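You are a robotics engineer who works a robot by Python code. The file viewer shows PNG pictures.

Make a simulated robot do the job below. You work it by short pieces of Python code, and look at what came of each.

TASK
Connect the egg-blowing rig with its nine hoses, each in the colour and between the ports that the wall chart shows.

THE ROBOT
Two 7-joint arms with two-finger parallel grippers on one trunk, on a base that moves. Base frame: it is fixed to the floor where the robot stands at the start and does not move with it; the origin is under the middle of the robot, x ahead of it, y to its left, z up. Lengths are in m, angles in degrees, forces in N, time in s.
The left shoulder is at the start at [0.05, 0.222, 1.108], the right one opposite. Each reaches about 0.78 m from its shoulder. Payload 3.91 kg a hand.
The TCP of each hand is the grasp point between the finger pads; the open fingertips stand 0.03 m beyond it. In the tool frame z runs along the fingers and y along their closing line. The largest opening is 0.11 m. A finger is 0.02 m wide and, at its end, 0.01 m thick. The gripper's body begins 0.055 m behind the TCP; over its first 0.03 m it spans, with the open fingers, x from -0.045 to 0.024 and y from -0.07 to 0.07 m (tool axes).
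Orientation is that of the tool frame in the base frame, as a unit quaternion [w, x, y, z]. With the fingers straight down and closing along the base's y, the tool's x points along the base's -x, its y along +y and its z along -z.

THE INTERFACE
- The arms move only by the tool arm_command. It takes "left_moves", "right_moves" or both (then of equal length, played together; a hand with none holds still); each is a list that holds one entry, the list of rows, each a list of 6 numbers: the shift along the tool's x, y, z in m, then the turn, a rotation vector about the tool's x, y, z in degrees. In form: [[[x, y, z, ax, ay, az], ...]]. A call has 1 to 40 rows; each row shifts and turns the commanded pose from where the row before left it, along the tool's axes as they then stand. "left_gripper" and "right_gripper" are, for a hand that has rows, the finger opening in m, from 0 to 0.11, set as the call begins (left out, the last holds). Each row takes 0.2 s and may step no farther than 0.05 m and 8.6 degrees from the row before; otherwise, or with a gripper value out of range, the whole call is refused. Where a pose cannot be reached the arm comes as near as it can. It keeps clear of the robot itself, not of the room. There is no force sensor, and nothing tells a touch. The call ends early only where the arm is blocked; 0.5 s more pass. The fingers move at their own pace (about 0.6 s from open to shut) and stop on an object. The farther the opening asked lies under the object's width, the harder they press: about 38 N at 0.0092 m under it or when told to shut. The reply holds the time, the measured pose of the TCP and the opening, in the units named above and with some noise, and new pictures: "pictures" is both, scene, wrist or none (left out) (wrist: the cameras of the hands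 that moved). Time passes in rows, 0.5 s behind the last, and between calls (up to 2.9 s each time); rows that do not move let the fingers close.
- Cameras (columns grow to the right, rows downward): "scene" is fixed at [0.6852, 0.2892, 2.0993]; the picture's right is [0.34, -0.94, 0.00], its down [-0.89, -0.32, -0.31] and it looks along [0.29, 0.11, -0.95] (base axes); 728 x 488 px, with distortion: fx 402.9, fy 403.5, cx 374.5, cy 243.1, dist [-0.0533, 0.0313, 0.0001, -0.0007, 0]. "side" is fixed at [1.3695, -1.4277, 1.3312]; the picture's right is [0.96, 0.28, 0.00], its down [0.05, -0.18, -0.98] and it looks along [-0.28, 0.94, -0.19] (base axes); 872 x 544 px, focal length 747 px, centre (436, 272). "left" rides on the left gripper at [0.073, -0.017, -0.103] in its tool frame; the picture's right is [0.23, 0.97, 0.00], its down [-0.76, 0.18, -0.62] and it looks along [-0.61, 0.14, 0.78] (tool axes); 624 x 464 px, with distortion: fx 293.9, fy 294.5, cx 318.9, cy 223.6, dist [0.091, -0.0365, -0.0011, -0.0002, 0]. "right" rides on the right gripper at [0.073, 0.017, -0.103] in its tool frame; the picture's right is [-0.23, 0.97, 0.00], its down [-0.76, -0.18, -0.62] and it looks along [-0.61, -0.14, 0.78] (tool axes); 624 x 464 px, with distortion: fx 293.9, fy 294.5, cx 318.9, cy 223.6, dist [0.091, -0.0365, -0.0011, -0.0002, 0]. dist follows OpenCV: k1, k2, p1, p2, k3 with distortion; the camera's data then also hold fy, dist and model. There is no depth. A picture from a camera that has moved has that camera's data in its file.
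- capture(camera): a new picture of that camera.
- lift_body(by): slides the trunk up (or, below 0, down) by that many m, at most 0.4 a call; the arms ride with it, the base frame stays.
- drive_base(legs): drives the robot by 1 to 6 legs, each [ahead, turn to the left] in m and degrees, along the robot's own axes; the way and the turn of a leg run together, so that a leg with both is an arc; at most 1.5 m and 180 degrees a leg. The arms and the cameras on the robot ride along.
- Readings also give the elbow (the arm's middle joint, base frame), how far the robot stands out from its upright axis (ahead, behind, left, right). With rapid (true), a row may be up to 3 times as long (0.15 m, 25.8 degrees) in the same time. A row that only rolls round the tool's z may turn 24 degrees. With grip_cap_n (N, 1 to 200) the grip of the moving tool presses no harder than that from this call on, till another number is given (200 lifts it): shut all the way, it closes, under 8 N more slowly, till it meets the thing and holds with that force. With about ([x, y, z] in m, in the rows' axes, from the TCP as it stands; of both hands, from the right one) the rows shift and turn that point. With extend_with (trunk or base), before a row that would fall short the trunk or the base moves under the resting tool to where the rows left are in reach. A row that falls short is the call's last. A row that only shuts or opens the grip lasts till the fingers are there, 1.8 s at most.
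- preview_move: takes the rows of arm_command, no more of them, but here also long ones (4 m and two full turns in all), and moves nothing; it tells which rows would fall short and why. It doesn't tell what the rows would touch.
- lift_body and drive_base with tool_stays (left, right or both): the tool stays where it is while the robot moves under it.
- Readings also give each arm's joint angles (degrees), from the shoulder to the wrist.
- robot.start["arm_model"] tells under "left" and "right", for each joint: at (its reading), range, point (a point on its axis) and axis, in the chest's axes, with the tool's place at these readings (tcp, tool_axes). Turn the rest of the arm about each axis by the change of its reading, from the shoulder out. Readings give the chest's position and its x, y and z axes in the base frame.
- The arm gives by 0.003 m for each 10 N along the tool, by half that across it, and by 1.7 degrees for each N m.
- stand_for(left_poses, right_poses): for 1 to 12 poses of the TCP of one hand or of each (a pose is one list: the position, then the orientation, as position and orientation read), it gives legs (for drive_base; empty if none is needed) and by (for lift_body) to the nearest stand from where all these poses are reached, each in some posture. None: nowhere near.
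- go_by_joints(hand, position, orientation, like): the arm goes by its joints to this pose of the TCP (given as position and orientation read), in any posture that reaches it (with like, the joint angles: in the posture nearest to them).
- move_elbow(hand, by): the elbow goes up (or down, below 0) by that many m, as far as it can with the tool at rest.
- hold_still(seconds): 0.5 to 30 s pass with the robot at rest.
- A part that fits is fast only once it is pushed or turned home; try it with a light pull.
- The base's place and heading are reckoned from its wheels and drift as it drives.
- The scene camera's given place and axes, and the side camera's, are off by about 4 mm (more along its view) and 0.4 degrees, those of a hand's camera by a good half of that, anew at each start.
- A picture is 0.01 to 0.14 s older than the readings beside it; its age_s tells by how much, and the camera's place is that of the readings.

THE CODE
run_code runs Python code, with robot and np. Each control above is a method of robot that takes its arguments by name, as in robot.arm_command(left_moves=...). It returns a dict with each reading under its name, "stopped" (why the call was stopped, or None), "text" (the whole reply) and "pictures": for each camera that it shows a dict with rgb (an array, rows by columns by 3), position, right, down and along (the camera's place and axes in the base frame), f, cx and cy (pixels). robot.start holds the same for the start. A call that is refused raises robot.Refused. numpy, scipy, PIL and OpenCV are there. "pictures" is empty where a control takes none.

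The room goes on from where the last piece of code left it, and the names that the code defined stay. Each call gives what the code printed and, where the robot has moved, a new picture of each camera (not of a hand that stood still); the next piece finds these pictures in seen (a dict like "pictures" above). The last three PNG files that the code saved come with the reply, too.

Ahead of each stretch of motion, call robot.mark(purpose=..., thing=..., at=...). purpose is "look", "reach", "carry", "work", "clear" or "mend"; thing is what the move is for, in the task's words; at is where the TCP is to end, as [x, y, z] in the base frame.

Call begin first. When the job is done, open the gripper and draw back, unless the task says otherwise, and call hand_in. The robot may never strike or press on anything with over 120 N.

Request:
begin()

```text
The code runs in /workdir/runs/start0.
time: 0.0
left_position: [0.3406, 0.367, 1.0621]
left_orientation: [0.001, 0.0, 1.0, 0.0]
left_gripper_width: 0.11
left_joint angles: [-2.7, 117.3, 14.7, 113.4, 119.5, -89.0, 27.5]
left_elbow: [0.0742, 0.483, 1.2498]
right_position: [0.4014, 0.0438, 1.0573]
right_orientation: [0.0, 0.001, 1.0, 0.0]
right_gripper_width: 0.1103
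right_joint angles: [102.0, 5.2, -78.1, 84.2, -79.1, 103.9, -98.4]
right_elbow: [0.3405, -0.2278, 1.1762]
trunk travel left (down, up): [-0.35, 0.132]
robot x, y, heading: [0.0013, -0.0018, 0.3]
stands out: [0.446, 0.293, 0.557, 0.293]
chest position: [0.0002, 0.0004, 1.1079]
chest axes: [[1.0, 0.0, 0.0], [0.0, 1.0, 0.0], [0.0, 0.0, 1.0]]
at 0 s; pictures: scene, right, left, side
```

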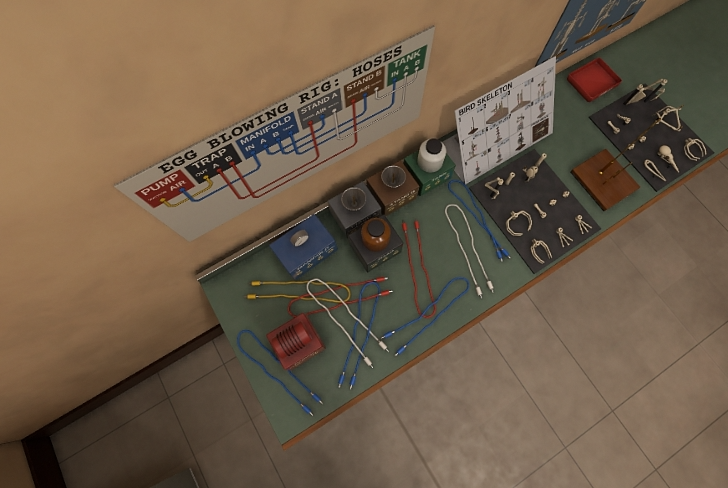

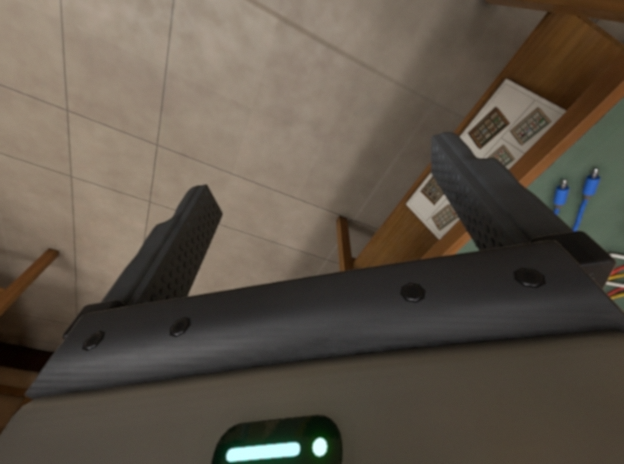

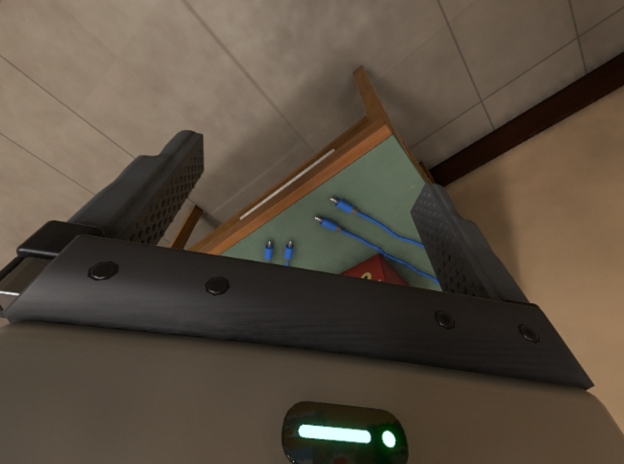

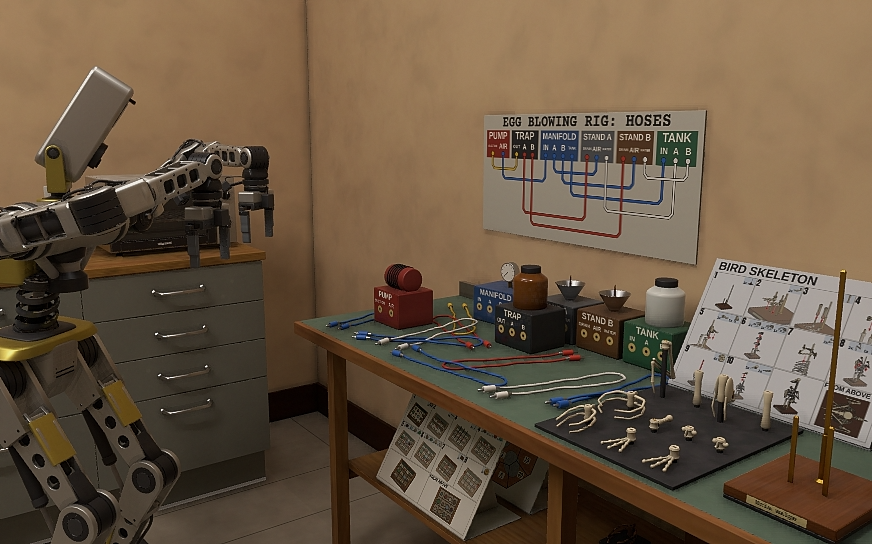

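```python
import numpy as np, cv2, json
from PIL import Image
S=robot.start
print(S.keys())
print(S['text'])
for k,v in S['pictures'].items():
    print(k,{a:(b if a!='rgb' else b.shape) for a,b in v.items()})
print(S['arm_model'])
def crop(img,box,scale,name):
    x0,y0,x1,y1=box
    c=cv2.resize(img[y0:y1,x0:x1],None,fx=scale,fy=scale,interpolation=cv2.INTER_CUBIC)
    Image.fromarray(c).save(name)
crop(S['pictures']['side']['rgb'],(470,95,720,275),6,'a.png')
crop(S['pictures']['scene']['rgb'],(100,20,450,250),4,'b.png')
crop(S['pictures']['scene']['rgb'],(200,120,540,450),4,'c.png')
```

```text
dict_keys(['stopped', 'text', 'time', 'left_position', 'left_orientation', 'left_gripper_width', 'left_joint angles', 'left_elbow', 'right_position', 'right_orientation', 'right_gripper_width', 'right_joint angles', 'right_elbow', 'trunk travel left (down, up)', 'robot x, y, heading', 'stands out', 'chest position', 'chest axes', 'pictures', 'arm_model'])
time: 0.0
left_position: [0.3406, 0.367, 1.0621]
left_orientation: [0.001, 0.0, 1.0, 0.0]
left_gripper_width: 0.11
left_joint angles: [-2.7, 117.3, 14.7, 113.4, 119.5, -89.0, 27.5]
left_elbow: [0.0742, 0.483, 1.2498]
right_position: [0.4014, 0.0438, 1.0573]
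right_orientation: [0.0, 0.001, 1.0, 0.0]
right_gripper_width: 0.1103
right_joint angles: [102.0, 5.2, -78.1, 84.2, -79.1, 103.9, -98.4]
right_elbow: [0.3405, -0.2278, 1.1762]
trunk travel left (down, up): [-0.35, 0.132]
robot x, y, heading: [0.0013, -0.0018, 0.3]
stands out: [0.446, 0.293, 0.557, 0.293]
chest position: [0.0002, 0.0004, 1.1079]
chest axes: [[1.0, 0.0, 0.0], [0.0, 1.0, 0.0], [0.0, 0.0, 1.0]]
scene {'position': array([0.6852, 0.2892, 2.0993]), 'right': array([ 0.3416, -0.9398,  0.    ]), 'down': array([-0.8925, -0.3244, -0.3133]), 'along': array([ 0.2945,  0.107 , -0.9496]), 'f': 402.9, 'cx': 374.5, 'cy': 243.1, 'fy': 403.5, 'dist': array([-0.0533,  0.0313,  0.0001, -0.0007,  0.    ]), 'model': 'radial', 'age_s': 0.035, 'rgb': (488, 728, 3)}
right {'position': array([0.3281, 0.0603, 1.1597]), 'right': array([ 2.267e-01,  9.739e-01, -4.000e-04]), 'down': array([ 0.7621, -0.1771,  0.6229]), 'along': array([ 0.6066, -0.1414, -0.7823]), 'f': 293.9, 'cx': 318.9, 'cy': 223.6, 'fy': 294.5, 'dist': array([ 0.091 , -0.0365, -0.0011, -0.0002,  0.    ]), 'model': 'radial', 'age_s': 0.047, 'rgb': (464, 624, 3)}
left {'position': array([0.2662, 0.3514, 1.1659]), 'right': array([-2.277e-01,  9.737e-01,  1.000e-04]), 'down': array([0.7616, 0.1781, 0.623 ]), 'along': array([ 0.6066,  0.1419, -0.7822]), 'f': 293.9, 'cx': 318.9, 'cy': 223.6, 'fy': 294.5, 'dist': array([ 0.091 , -0.0365, -0.0011, -0.0002,  0.    ]), 'model': 'radial', 'age_s': 0.022, 'rgb': (464, 624, 3)}
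side {'position': array([ 1.3695, -1.4277,  1.3312]), 'right': array([0.9593, 0.2825, 0.    ]), 'down': array([ 0.0523, -0.1777, -0.9827]), 'along': array([-0.2776,  0.9427, -0.1853]), 'f': 747.3, 'cx': 436.0, 'cy': 272.0, 'age_s': 0.037, 'rgb': (544, 872, 3)}
{'left': {'at': [-2.74, 117.31, 14.73, 113.44, 119.46, -88.97, 27.45], 'range': [[-66.0, 170.0], [-23.0, 147.0], [-147.0, 147.0], [2.0, 144.0], [-164.0, 164.0], [-115.0, 115.0], [-172.0, 172.0]], 'point': [[0.05, 0.1578, 0.0], [0.05, 0.2222, 0.0], [0.052, 0.3016, 0.0409], [0.0761, 0.4843, 0.14], [0.166, 0.4573, 0.1482], [0.3398, 0.3671, 0.1447], [0.3399, 0.3671, 0.0897]], 'axis': [[0.0, -1.0, 0.0], [0.9989, 0.0, -0.0478], [-0.0219, -0.8885, -0.4583], [0.2129, 0.4438, -0.8705], [-0.8875, 0.4605, 0.0177], [-0.4605, -0.8876, -0.0002], [-0.0003, 0.0, 1.0]], 'slides': [False, False, False, False, False, False, False], 'tcp': [0.3399, 0.3671, -0.0453], 'tool_axes': [[-1.0, -0.0005, -0.0003], [-0.0005, 1.0, 0.0], [0.0003, 0.0, -1.0]]}, 'right': {'at': [101.98, 5.21, -78.11, 84.19, -79.1, 103.87, -98.44], 'range': [[-66.0, 170.0], [-23.0, 147.0], [-147.0, 147.0], [2.0, 144.0], [-164.0, 164.0], [-115.0, 115.0], [-172.0, 172.0]], 'point': [[0.05, -0.1578, 0.0], [0.05, -0.2222, 0.0], [0.137, -0.2303, 0.0185], [0.3408, -0.2298, 0.0659], [0.3732, -0.145, 0.0917], [0.4012, 0.043, 0.1387], [0.4011, 0.043, 0.0837]], 'axis': [[0.0, -1.0, 0.0], [0.2076, 0.0, -0.9782], [0.9742, -0.0908, 0.2068], [-0.2215, -0.2052, 0.9533], [0.1426, 0.9603, 0.2398], [-0.9892, 0.1468, 0.0001], [-0.0001, 0.0001, -1.0]], 'slides': [False, False, False, False, False, False, False], 'tcp': [0.4011, 0.043, -0.0513], 'tool_axes': [[-1.0, 0.0001, 0.0001], [0.0001, 1.0, 0.0001], [-0.0001, 0.0001, -1.0]]}}
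at 0 s; pictures: a.png, b.png, c.png
```

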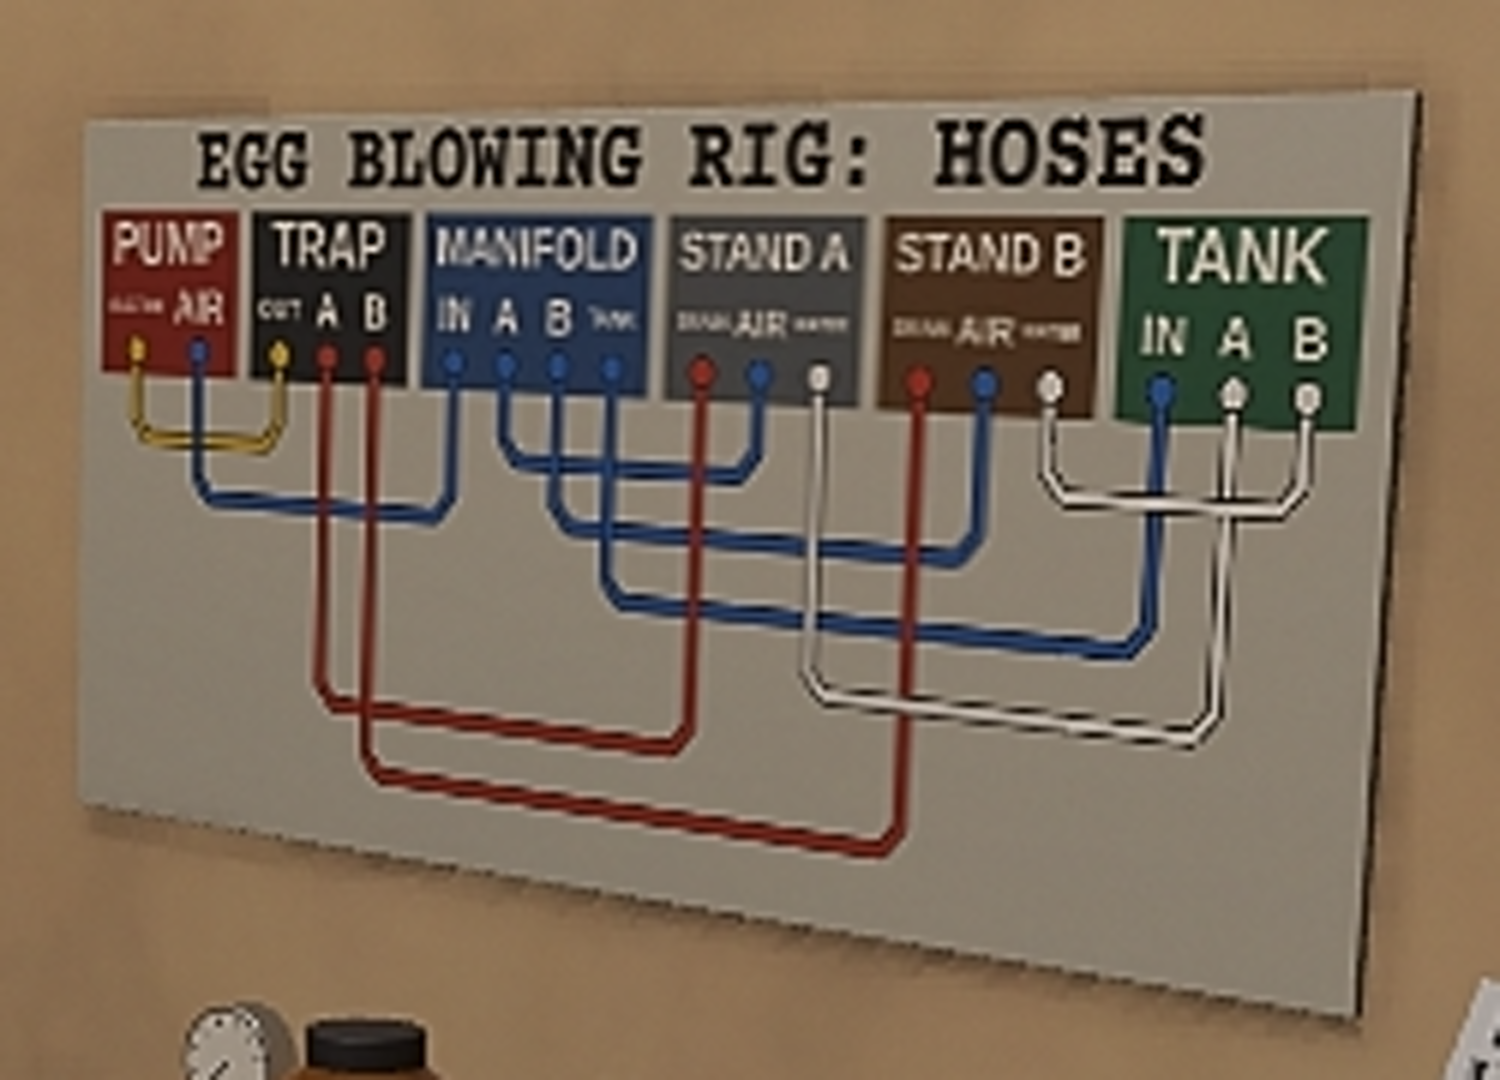

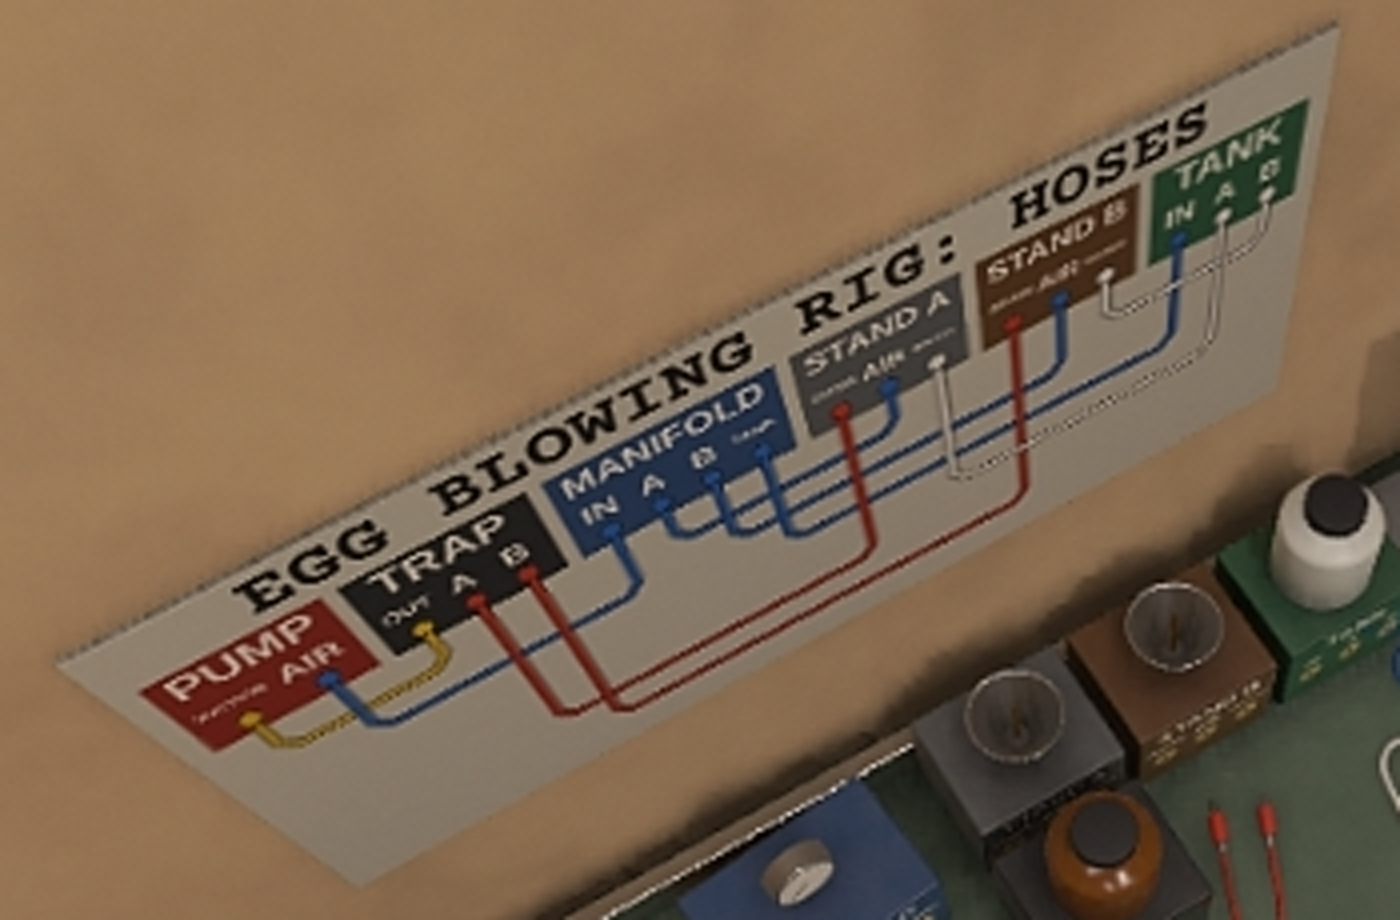

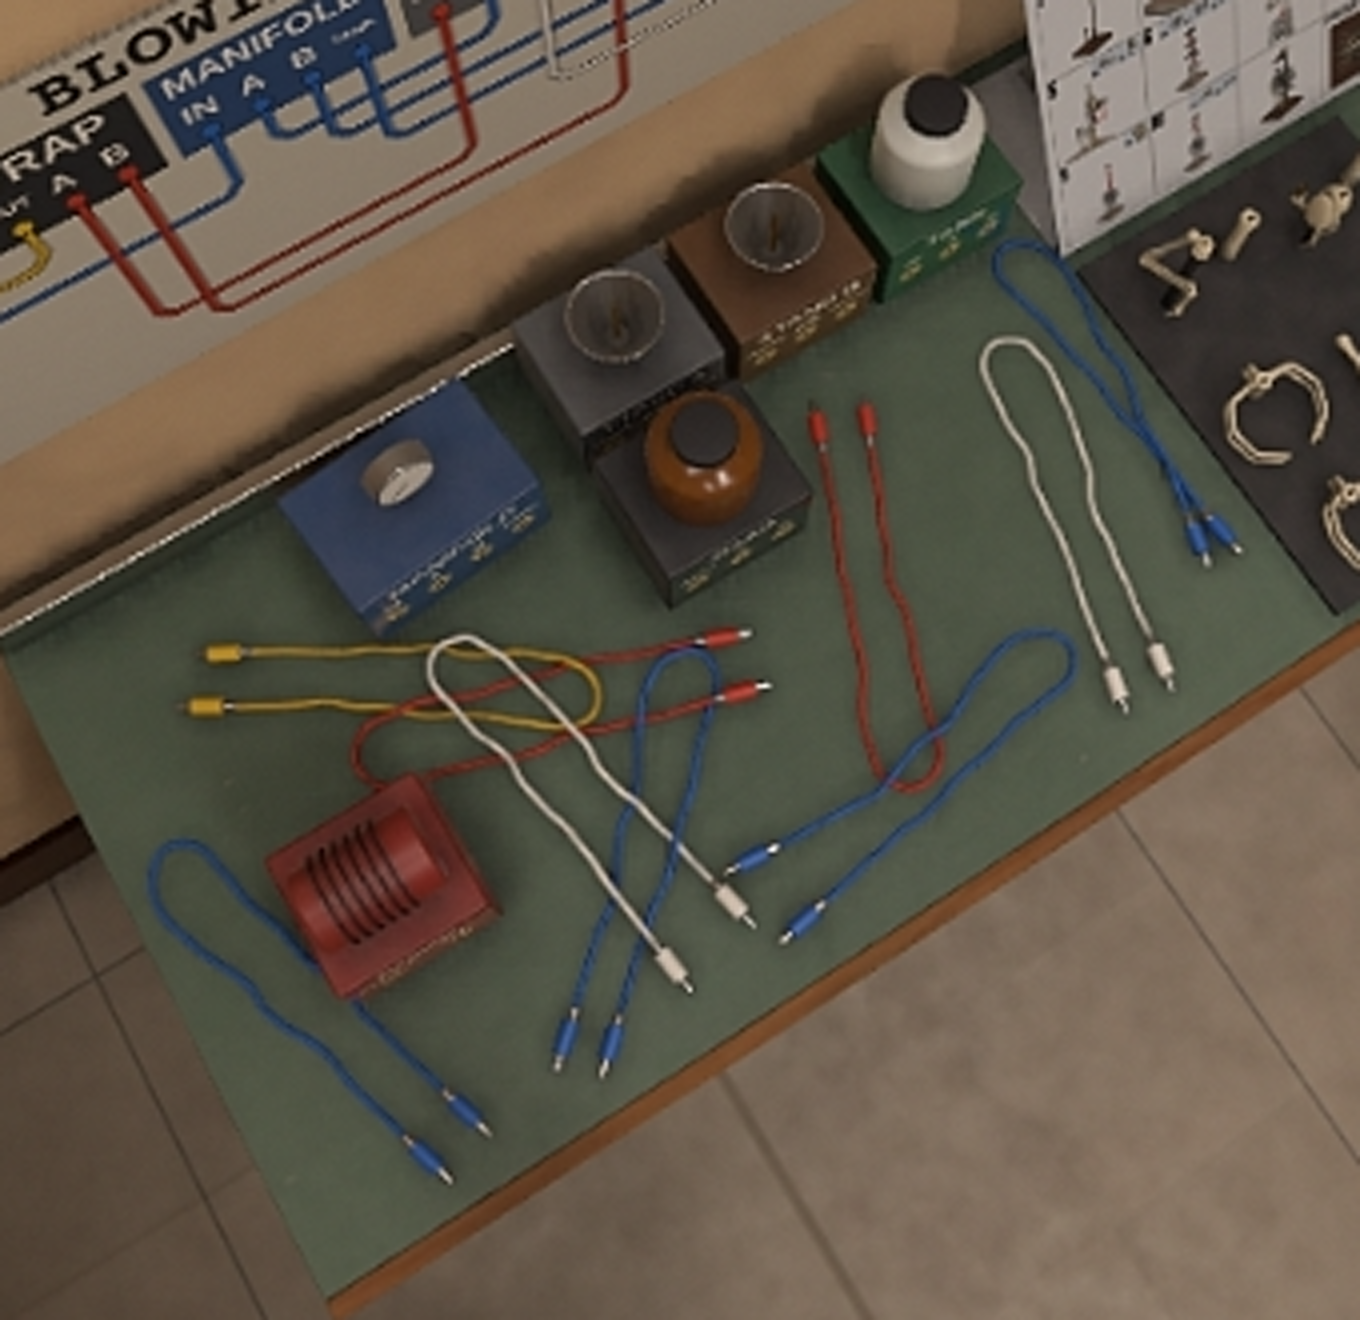

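```python
crop(S['pictures']['side']['rgb'],(290,240,520,420),6,'a.png')
crop(S['pictures']['side']['rgb'],(460,240,720,430),6,'b.png')
crop(S['pictures']['scene']['rgb'],(260,130,480,300),7,'c.png')
```

```text
at 0 s; pictures: a.png, b.png, c.png
```

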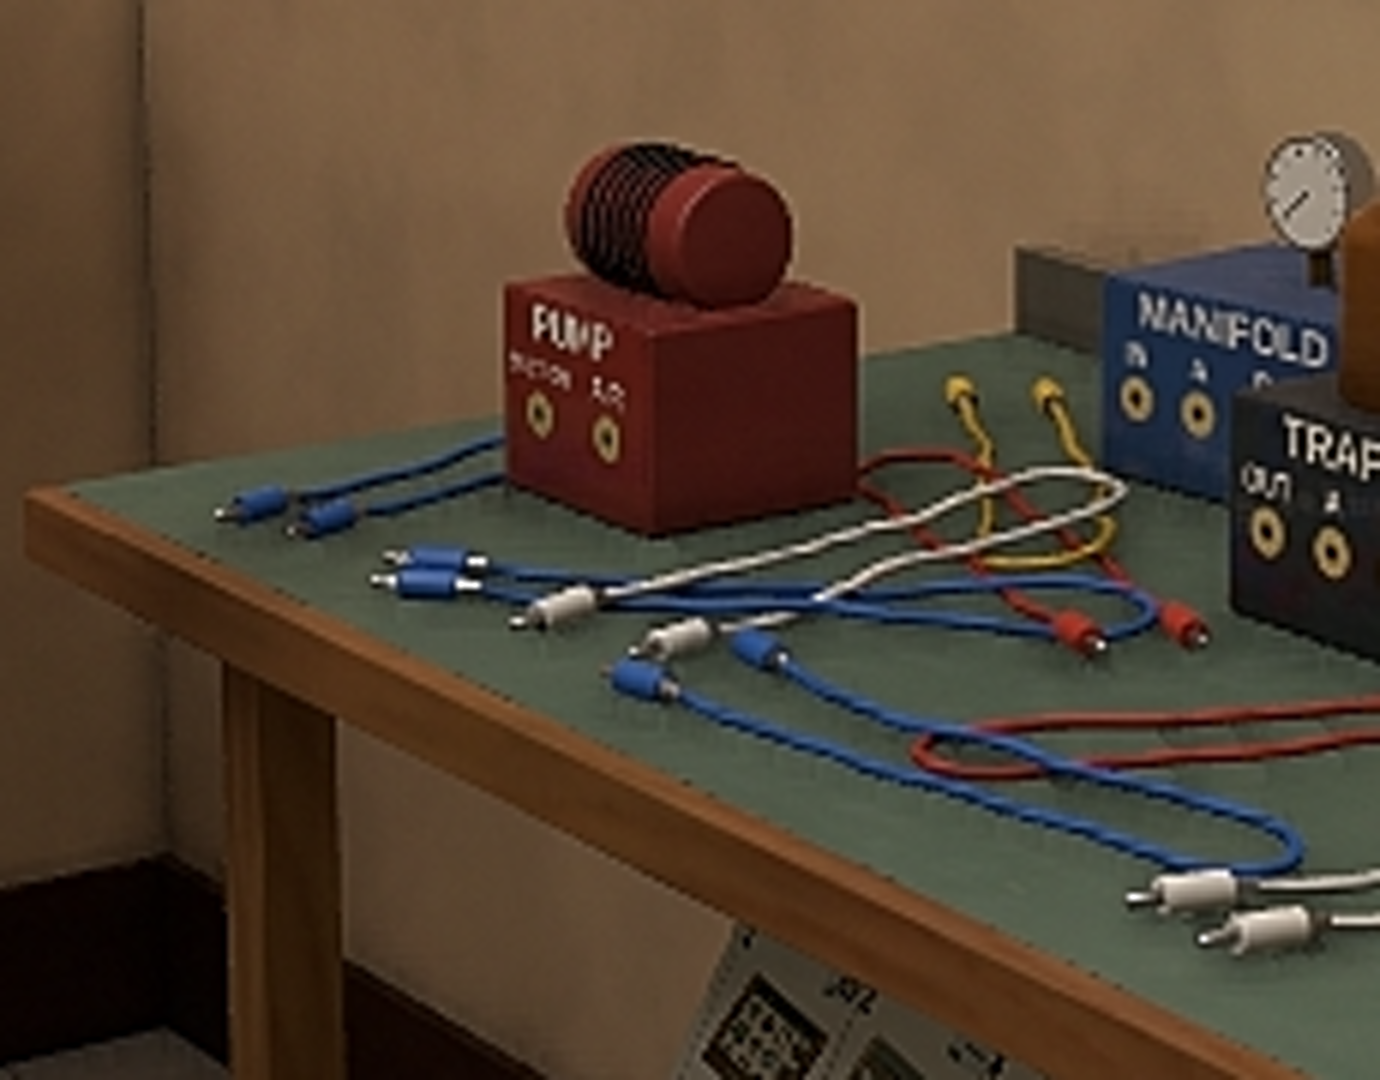

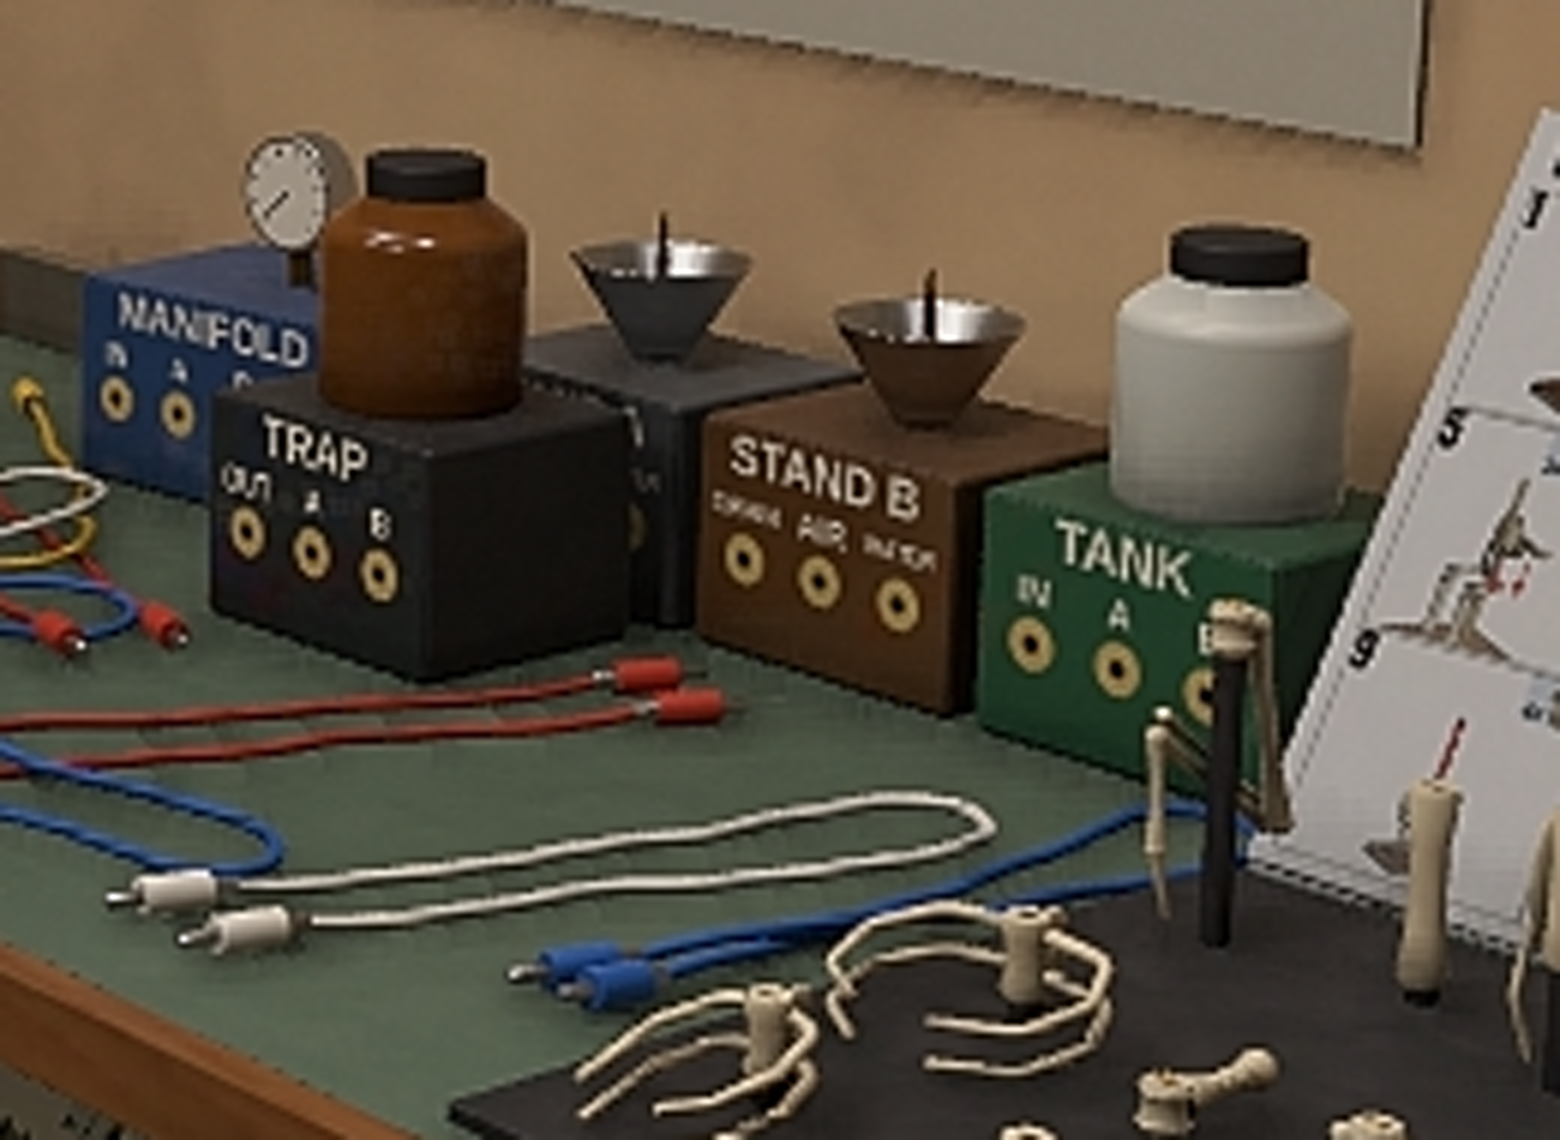

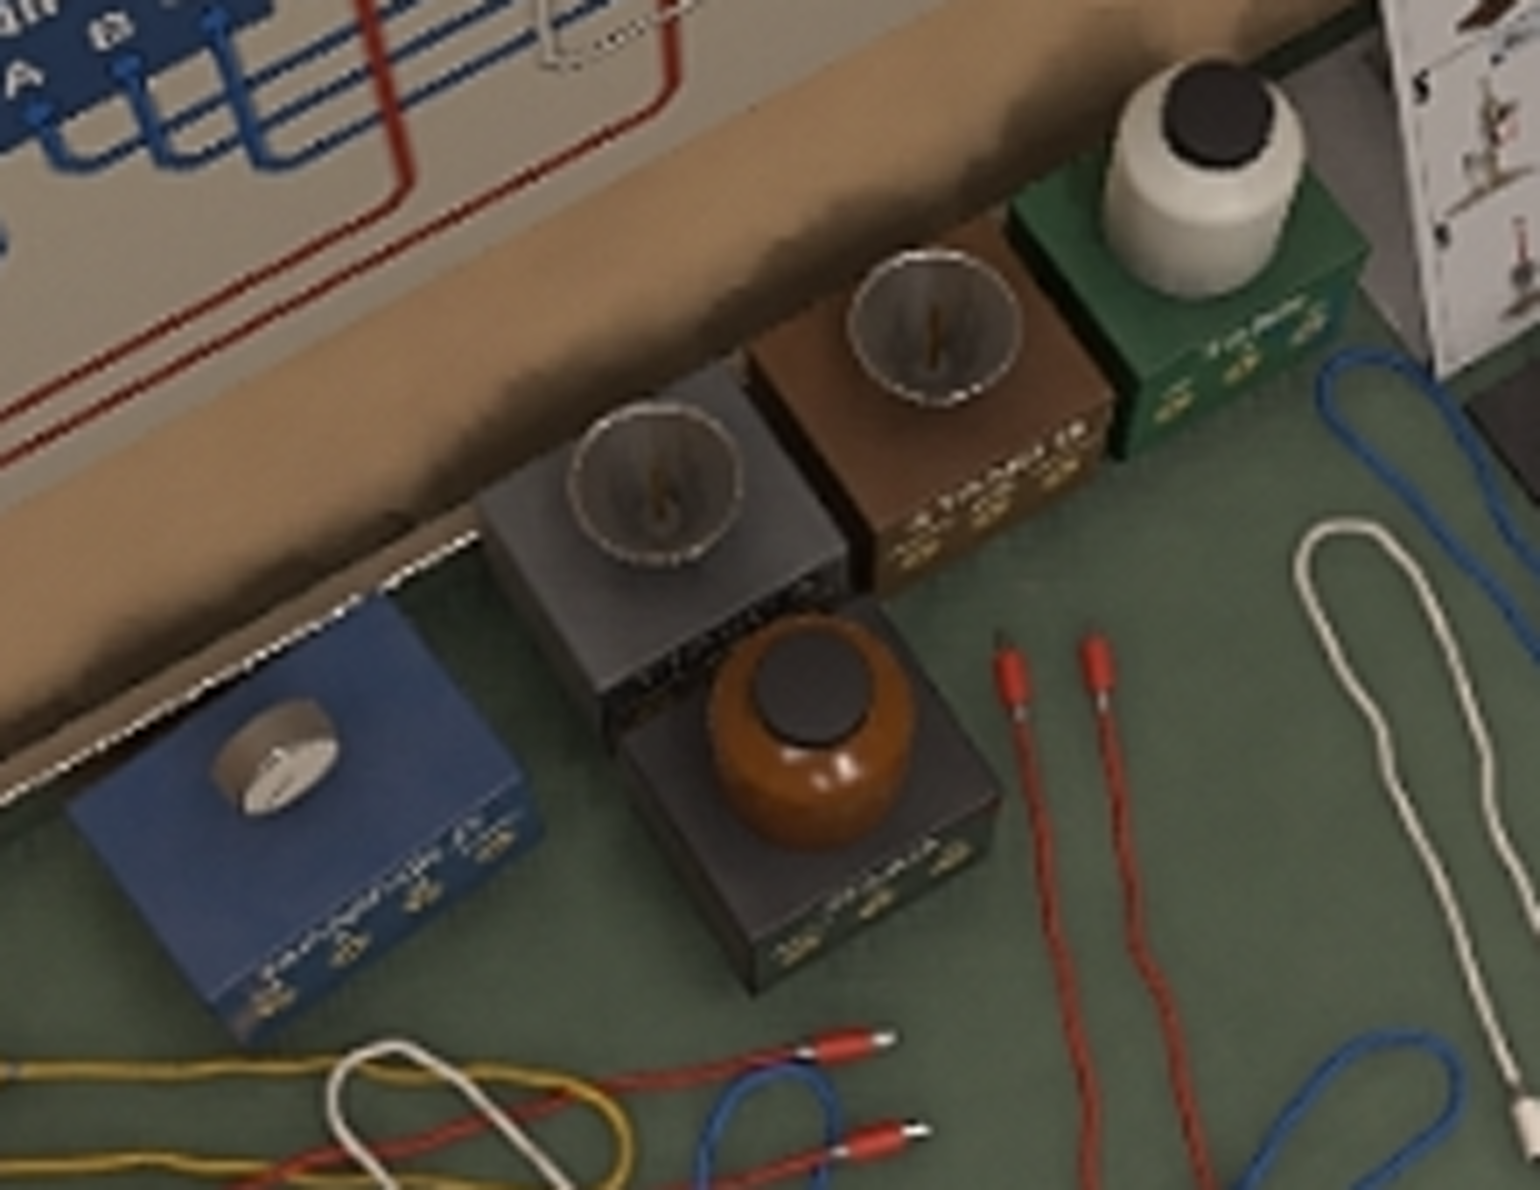

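```python
from scipy.spatial.transform import Rotation as Rot
np.set_printoptions(precision=4,suppress=True,linewidth=160)
def Kof(c): return np.array([[c['f'],0,c['cx']],[0,c.get('fy',c['f']),c['cy']],[0,0,1.]])
def Dof(c): return np.array(c.get('dist',np.zeros(5)),float)
def Rof(c):
    M=np.stack([c['right'],c['down'],c['along']],1)
    u,s,vt=np.linalg.svd(M); return u@vt
def ray(c,uv):
    p=cv2.undistortPointsIter(np.array([[uv]],float),Kof(c),Dof(c),None,None,(3,50,1e-9))[0,0]
    d=Rof(c)@np.array([p[0],p[1],1.]); return np.array(c['position']),d/np.linalg.norm(d)
def proj(c,P):
    P=np.atleast_2d(np.array(P,float)); Q=(P-c['position'])@Rof(c)
    uv,_=cv2.projectPoints(Q,np.zeros(3),np.zeros(3),Kof(c),Dof(c)); return uv[:,0]
def onz(c,uv,z):
    o,d=ray(c,uv); return o+d*(z-o[2])/d[2]
def tri(obs):
    A=np.zeros((3,3));b=np.zeros(3);rs=[ray(c,uv) for c,uv in obs]
    for o,d in rs:
        M=np.eye(3)-np.outer(d,d);A+=M;b+=M@o
    P=np.linalg.solve(A,b)
    return P,[np.linalg.norm(np.cross(P-o,d)) for o,d in rs]
def uncrop(p,box,s): return ((p[0]+.5)/s-.5+box[0],(p[1]+.5)/s-.5+box[1])
sc=S['pictures']['scene'];sd=S['pictures']['side']
A=lambda p:uncrop(p,(290,240),6);B=lambda p:uncrop(p,(460,240),6);C=lambda p:uncrop(p,(260,130),7);C4=lambda p:uncrop(p,(200,120),4)
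pts={'trap_top_fl':(C((752,935)),B((213,385))),'trap_top_fr':(C((1000,795)),B((425,458))),'trap_bot_fl':(C((755,995)),B((212,612))),
'trapOUT':(C((797,950)),B((247,533))),'trapA':(C((873,905)),B((312,553))),'trapB':(C((951,858)),B((379,575))),
'sB1':(C((920,555)),B((744,558))),'sB2':(C((990,513)),B((819,581))),'sB3':(C((1060,472)),B((898,605))),
'tk1':(C((1173,408)),B((1031,643))),'tk2':(C((1241,368)),B((1117,668))),'tk3':(C((1308,327)),B((1207,695))),
'm1':(C((272,1002)),B((116,398))),'m2':(C((348,951)),B((178,414))),
'sB_top_fl':(C((872,535)),B((703,413))),'sB_top_fr':(C((1112,395)),B((953,483))),'tk_top_fl':(C((1135,385)),B((985,490))),'tk_top_fr':(C((1368,250)),B((1275,572))),
'sA_top_fr':(C((848,545)),B((668,408))),'m_top_fl':(C((212,1002)),B((85,277))),
'pump_top_fr':(C4((497,905)),A((652,335))),'pump_top_fl':(C4((338,995)),A((505,285))),'pump_top_br':(C4((418,773)),A((857,300))),
'tablecorner':(C4((328,1300)),A((30,490))),
'w1a':(C4((674,968)),A((563,607))),'w1b':(C4((733,903)),A((678,638))),'w2a':(C4((1116,685)),B((175,890))),'w2b':(C4((1160,662)),B((253,928))),
'r2a':(C4((820,428)),B((648,675))),'r2b':(C4((867,420)),B((692,706))),'y1':(C4((205,706)),A((958,390))),'y2':(C4((224,653)),A((1046,392))),
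'trapcap':(C((812,688)),B((426,157))),'tankcap':(C((1217,113)),B((1240,236)))}
for k,(a,b) in pts.items():
    P,e=tri([(sc,a),(sd,b)]);print(k,P,np.round(e[0],4))
```

```text
trap_top_fl [0.9867 0.4238 0.8932] 0.0031
trap_top_fr [1.0901 0.3423 0.8872] 0.001
trap_bot_fl [0.9865 0.4239 0.7914] 0.0018
trapOUT [1.0041 0.4089 0.8321] 0.0015
trapA [1.0369 0.3831 0.8324] 0.0012
trapB [1.0705 0.3562 0.8327] 0.0016
sB1 [1.212  0.4209 0.8336] 0.0001
sB2 [1.2449 0.3961 0.8329] 0.0002
sB3 [1.2781 0.3708 0.8321] 0.0
tk1 [1.3311 0.3291 0.8321] 0.0006
tk2 [1.364  0.3037 0.832 ] 0.0007
tk3 [1.3975 0.2787 0.8316] 0.0004
m1 [0.8962 0.6275 0.8351] 0.0025
m2 [0.9313 0.6042 0.8348] 0.002
sB_top_fl [1.1908 0.4394 0.8901] 0.0003
sB_top_fr [1.2982 0.3565 0.888 ] 0.0002
tk_top_fl [1.3094 0.3482 0.8873] 0.0015
tk_top_fr [1.4184 0.2636 0.885 ] 0.0009
sA_top_fr [1.1783 0.4473 0.8909] 0.0031
m_top_fl [0.8778 0.6373 0.8916] 0.0023
pump_top_fr [0.7101 0.4556 0.8906] 0.0025
pump_top_fl [0.6094 0.5385 0.8913] 0.005
pump_top_br [0.7794 0.5474 0.8924] 0.002
tablecorner [0.3941 0.4761 0.7887] 0.0119
w1a [0.7153 0.3211 0.7997] 0.0022
w1b [0.7771 0.2945 0.7985] 0.0026
w2a [1.0502 0.0569 0.7954] 0.0011
w2b [1.0829 0.0277 0.7945] 0.0003
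r2a [1.1804 0.3586 0.798 ] 0.0
r2b [1.2018 0.3228 0.7972] 0.0002
y1 [0.7748 0.7506 0.8035] 0.0038
y2 [0.8203 0.7545 0.8046] 0.0035
trapcap [1.0728 0.4267 0.996 ] 0.0004
tankcap [1.3989 0.3497 0.9935] 0.003
at 0 s; pictures: none, as the robot has not moved
```

```python
def avgcap(cam,n=6):
    ps=[robot.capture(camera=cam)['pictures'][cam] for _ in range(n)]
    p=dict(ps[0]);p['rgb']=np.mean([q['rgb'].astype(float) for q in ps],0).round().astype(np.uint8);return p
sc0=avgcap('scene',8);sd0=avgcap('side',8)
ZT=0.79
e=[onz(sc,p,ZT) for p in [C4((328,1300)),C4((1355,622)),(727,147),C4((5,650))]]
print(e)
d=e[2]-e[0];print(np.degrees(np.arctan2(d[1],d[0])))
d=e[1]-e[0];print(np.degrees(np.arctan2(d[1],d[0])))
d=e[3]-e[0];print(np.degrees(np.arctan2(d[1],d[0])))
```

```text
[array([0.4053, 0.4808, 0.79  ]), array([ 1.1732, -0.1202,  0.79  ]), array([ 1.913 , -0.6958,  0.79  ]), array([0.764 , 0.9354, 0.79  ])]
-37.96853117257276
-38.051659864837234
51.733219436656235
at 0 s; pictures: none, as the robot has not moved
```

```python
TH=np.radians(-38.0);O=np.array([0.4053,0.4808,0.])
RB=Rot.from_rotvec([0,0,TH]).as_matrix()
def b2w(p): return np.asarray(p,float)@RB.T+O
def w2b(p): return (np.asarray(p,float)-O)@RB
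def ortho(c,z=0.795,u=(-0.05,1.15),v=(-0.05,0.65),res=0.0008,name='o.png',grid=0.1):
    us=np.arange(u[0],u[1],res);vs=np.arange(v[1],v[0],-res)
    U,V=np.meshgrid(us,vs);P=b2w(np.stack([U.ravel(),V.ravel(),np.full(U.size,z)],1))
    Q=(P-c['position'])@Rof(c);x=Q[:,0]/Q[:,2];y=Q[:,1]/Q[:,2];k=Dof(c);r2=x*x+y*y;f=1+k[0]*r2+k[1]*r2*r2
    xd=x*f+2*k[2]*x*y+k[3]*(r2+2*x*x);yd=y*f+k[2]*(r2+2*y*y)+2*k[3]*x*y
    K=Kof(c);mx=(K[0,0]*xd+K[0,2]);my=(K[1,1]*yd+K[1,2]);bad=(Q[:,2]<=0)|(r2>2.2);mx[bad]=-10
    im=cv2.remap(c['rgb'],mx.reshape(U.shape).astype(np.float32),my.reshape(U.shape).astype(np.float32),cv2.INTER_CUBIC)
    im=np.clip(255*(im/255.)**0.75,0,255).astype(np.uint8)
    if grid:
        ov=im.copy()
        for g in np.arange(np.ceil(u[0]/grid)*grid,u[1],grid):
            x=int(round((g-u[0])/res));cv2.line(ov,(x,0),(x,im.shape[0]),(255,255,255),1);cv2.putText(im,'%.2f'%g,(x+2,12),0,0.45,(255,255,0),1)
        for g in np.arange(np.ceil(v[0]/grid)*grid,v[1],grid):
            y=int(round((v[1]-g)/res));cv2.line(ov,(0,y),(im.shape[1],y),(255,255,255),1);cv2.putText(im,'%.2f'%g,(2,y-2),0,0.45,(255,255,0),1)
        im=cv2.addWeighted(im,0.8,ov,0.2,0)
    if name: Image.fromarray(im).save(name)
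    return im
ortho(sc0);
for k,(a,b) in pts.items():
    P,e=tri([(sc,a),(sd,b)]);print(k,w2b(P))
print('robot',w2b([0,0,0]),'scene',w2b(sc['position']),'side',w2b(sd['position']))
```

```text
trap_top_fl [0.4933 0.313  0.8932]
trap_top_fr [0.6249 0.3125 0.8872]
trap_bot_fl [0.493  0.313  0.7914]
trapOUT [0.5161 0.312  0.8321]
trapA [0.5579 0.3118 0.8324]
trapB [0.6009 0.3113 0.8327]
sB1 [0.6726 0.4494 0.8336]
sB2 [0.7138 0.4501 0.8329]
sB3 [0.7555 0.4507 0.8321]
tk1 [0.823  0.4504 0.8321]
tk2 [0.8645 0.4507 0.832 ]
tk3 [0.9063 0.4516 0.8316]
m1 [0.2965 0.4178 0.8351]
m2 [0.3385 0.421  0.8348]
sB_top_fl [0.6444 0.451  0.8901]
sB_top_fr [0.7802 0.4518 0.888 ]
tk_top_fl [0.7941 0.4521 0.8873]
tk_top_fr [0.932  0.4526 0.885 ]
sA_top_fr [0.6298 0.4496 0.8909]
m_top_fl [0.2759 0.4142 0.8916]
pump_top_fr [0.2557 0.1678 0.8906]
pump_top_fl [0.1254 0.1711 0.8913]
pump_top_br [0.2538 0.2828 0.8924]
tablecorner [-0.006  -0.0106  0.7887]
w1a [0.3426 0.065  0.7997]
w1b [0.4077 0.0821 0.7985]
w2a [0.7691 0.063  0.7954]
w2b [0.8129 0.0601 0.7945]
r2a [0.686  0.3809 0.798 ]
r2b [0.7249 0.3659 0.7972]
y1 [0.125  0.4401 0.8035]
y2 [0.1586 0.4712 0.8046]
trapcap [0.5593 0.3683 0.996 ]
tankcap [0.8636 0.5084 0.9935]
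robot [-0.0234 -0.6284  0.    ] scene [0.3385 0.0213 2.0993] side [ 1.9348 -0.9103  1.3312]
at 0 s; pictures: o.png
```

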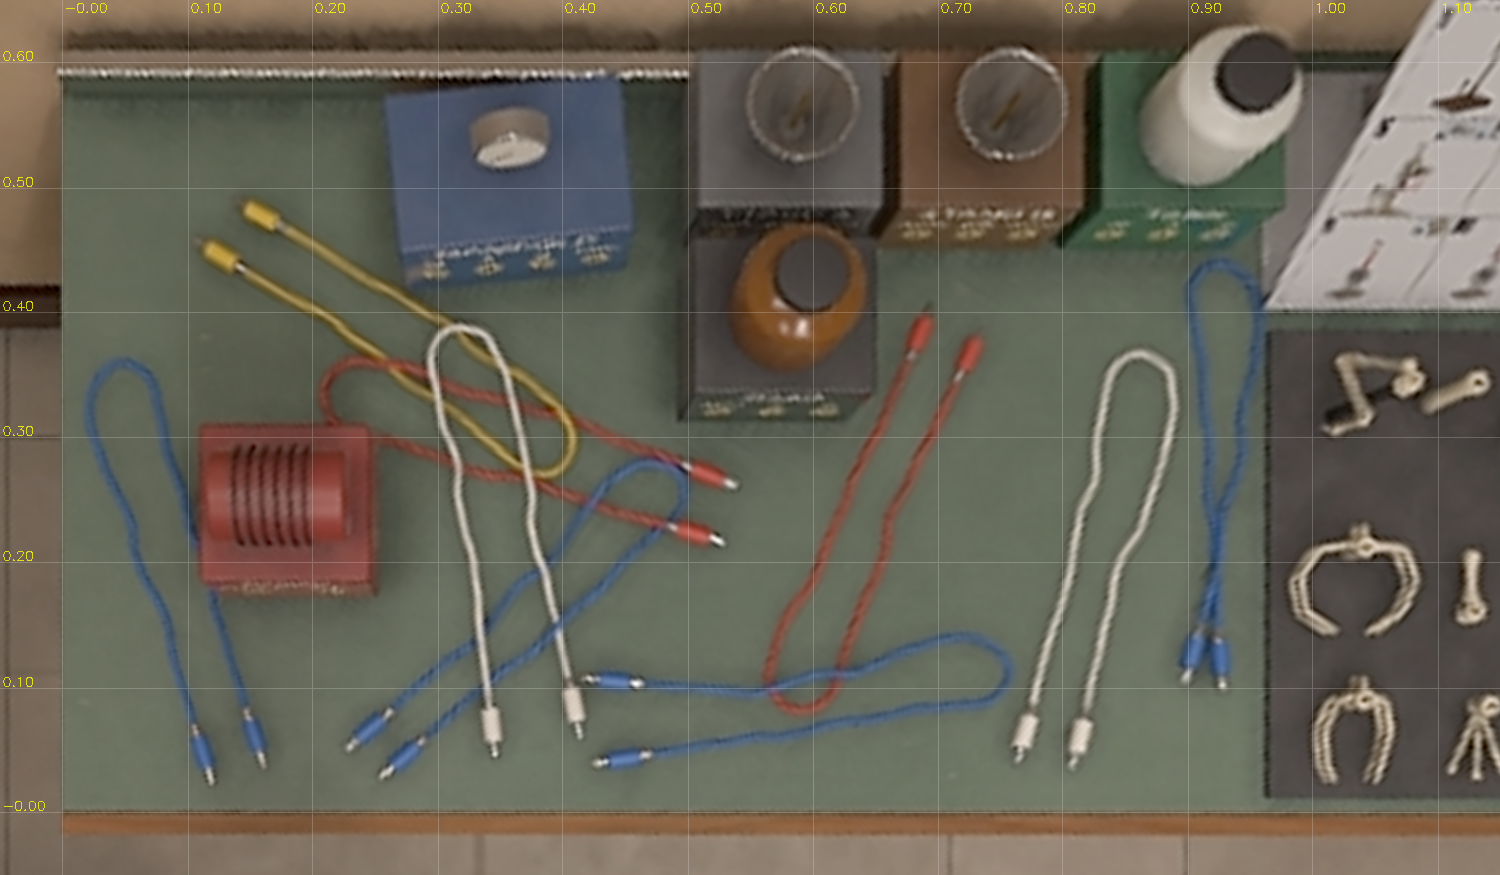

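```python
ortho(sc0,z=0.889,u=(0.05,1.0),v=(0.1,0.65),res=0.0006,name='a.png',grid=0.05);
ortho(sc0,z=0.795,u=(0.15,0.65),v=(0.0,0.45),res=0.00035,name='b.png',grid=0);
crop(sd0['rgb'],(340,295,560,405),7,'c.png')
```

```text
at 0 s; pictures: a.png, b.png, c.png
```

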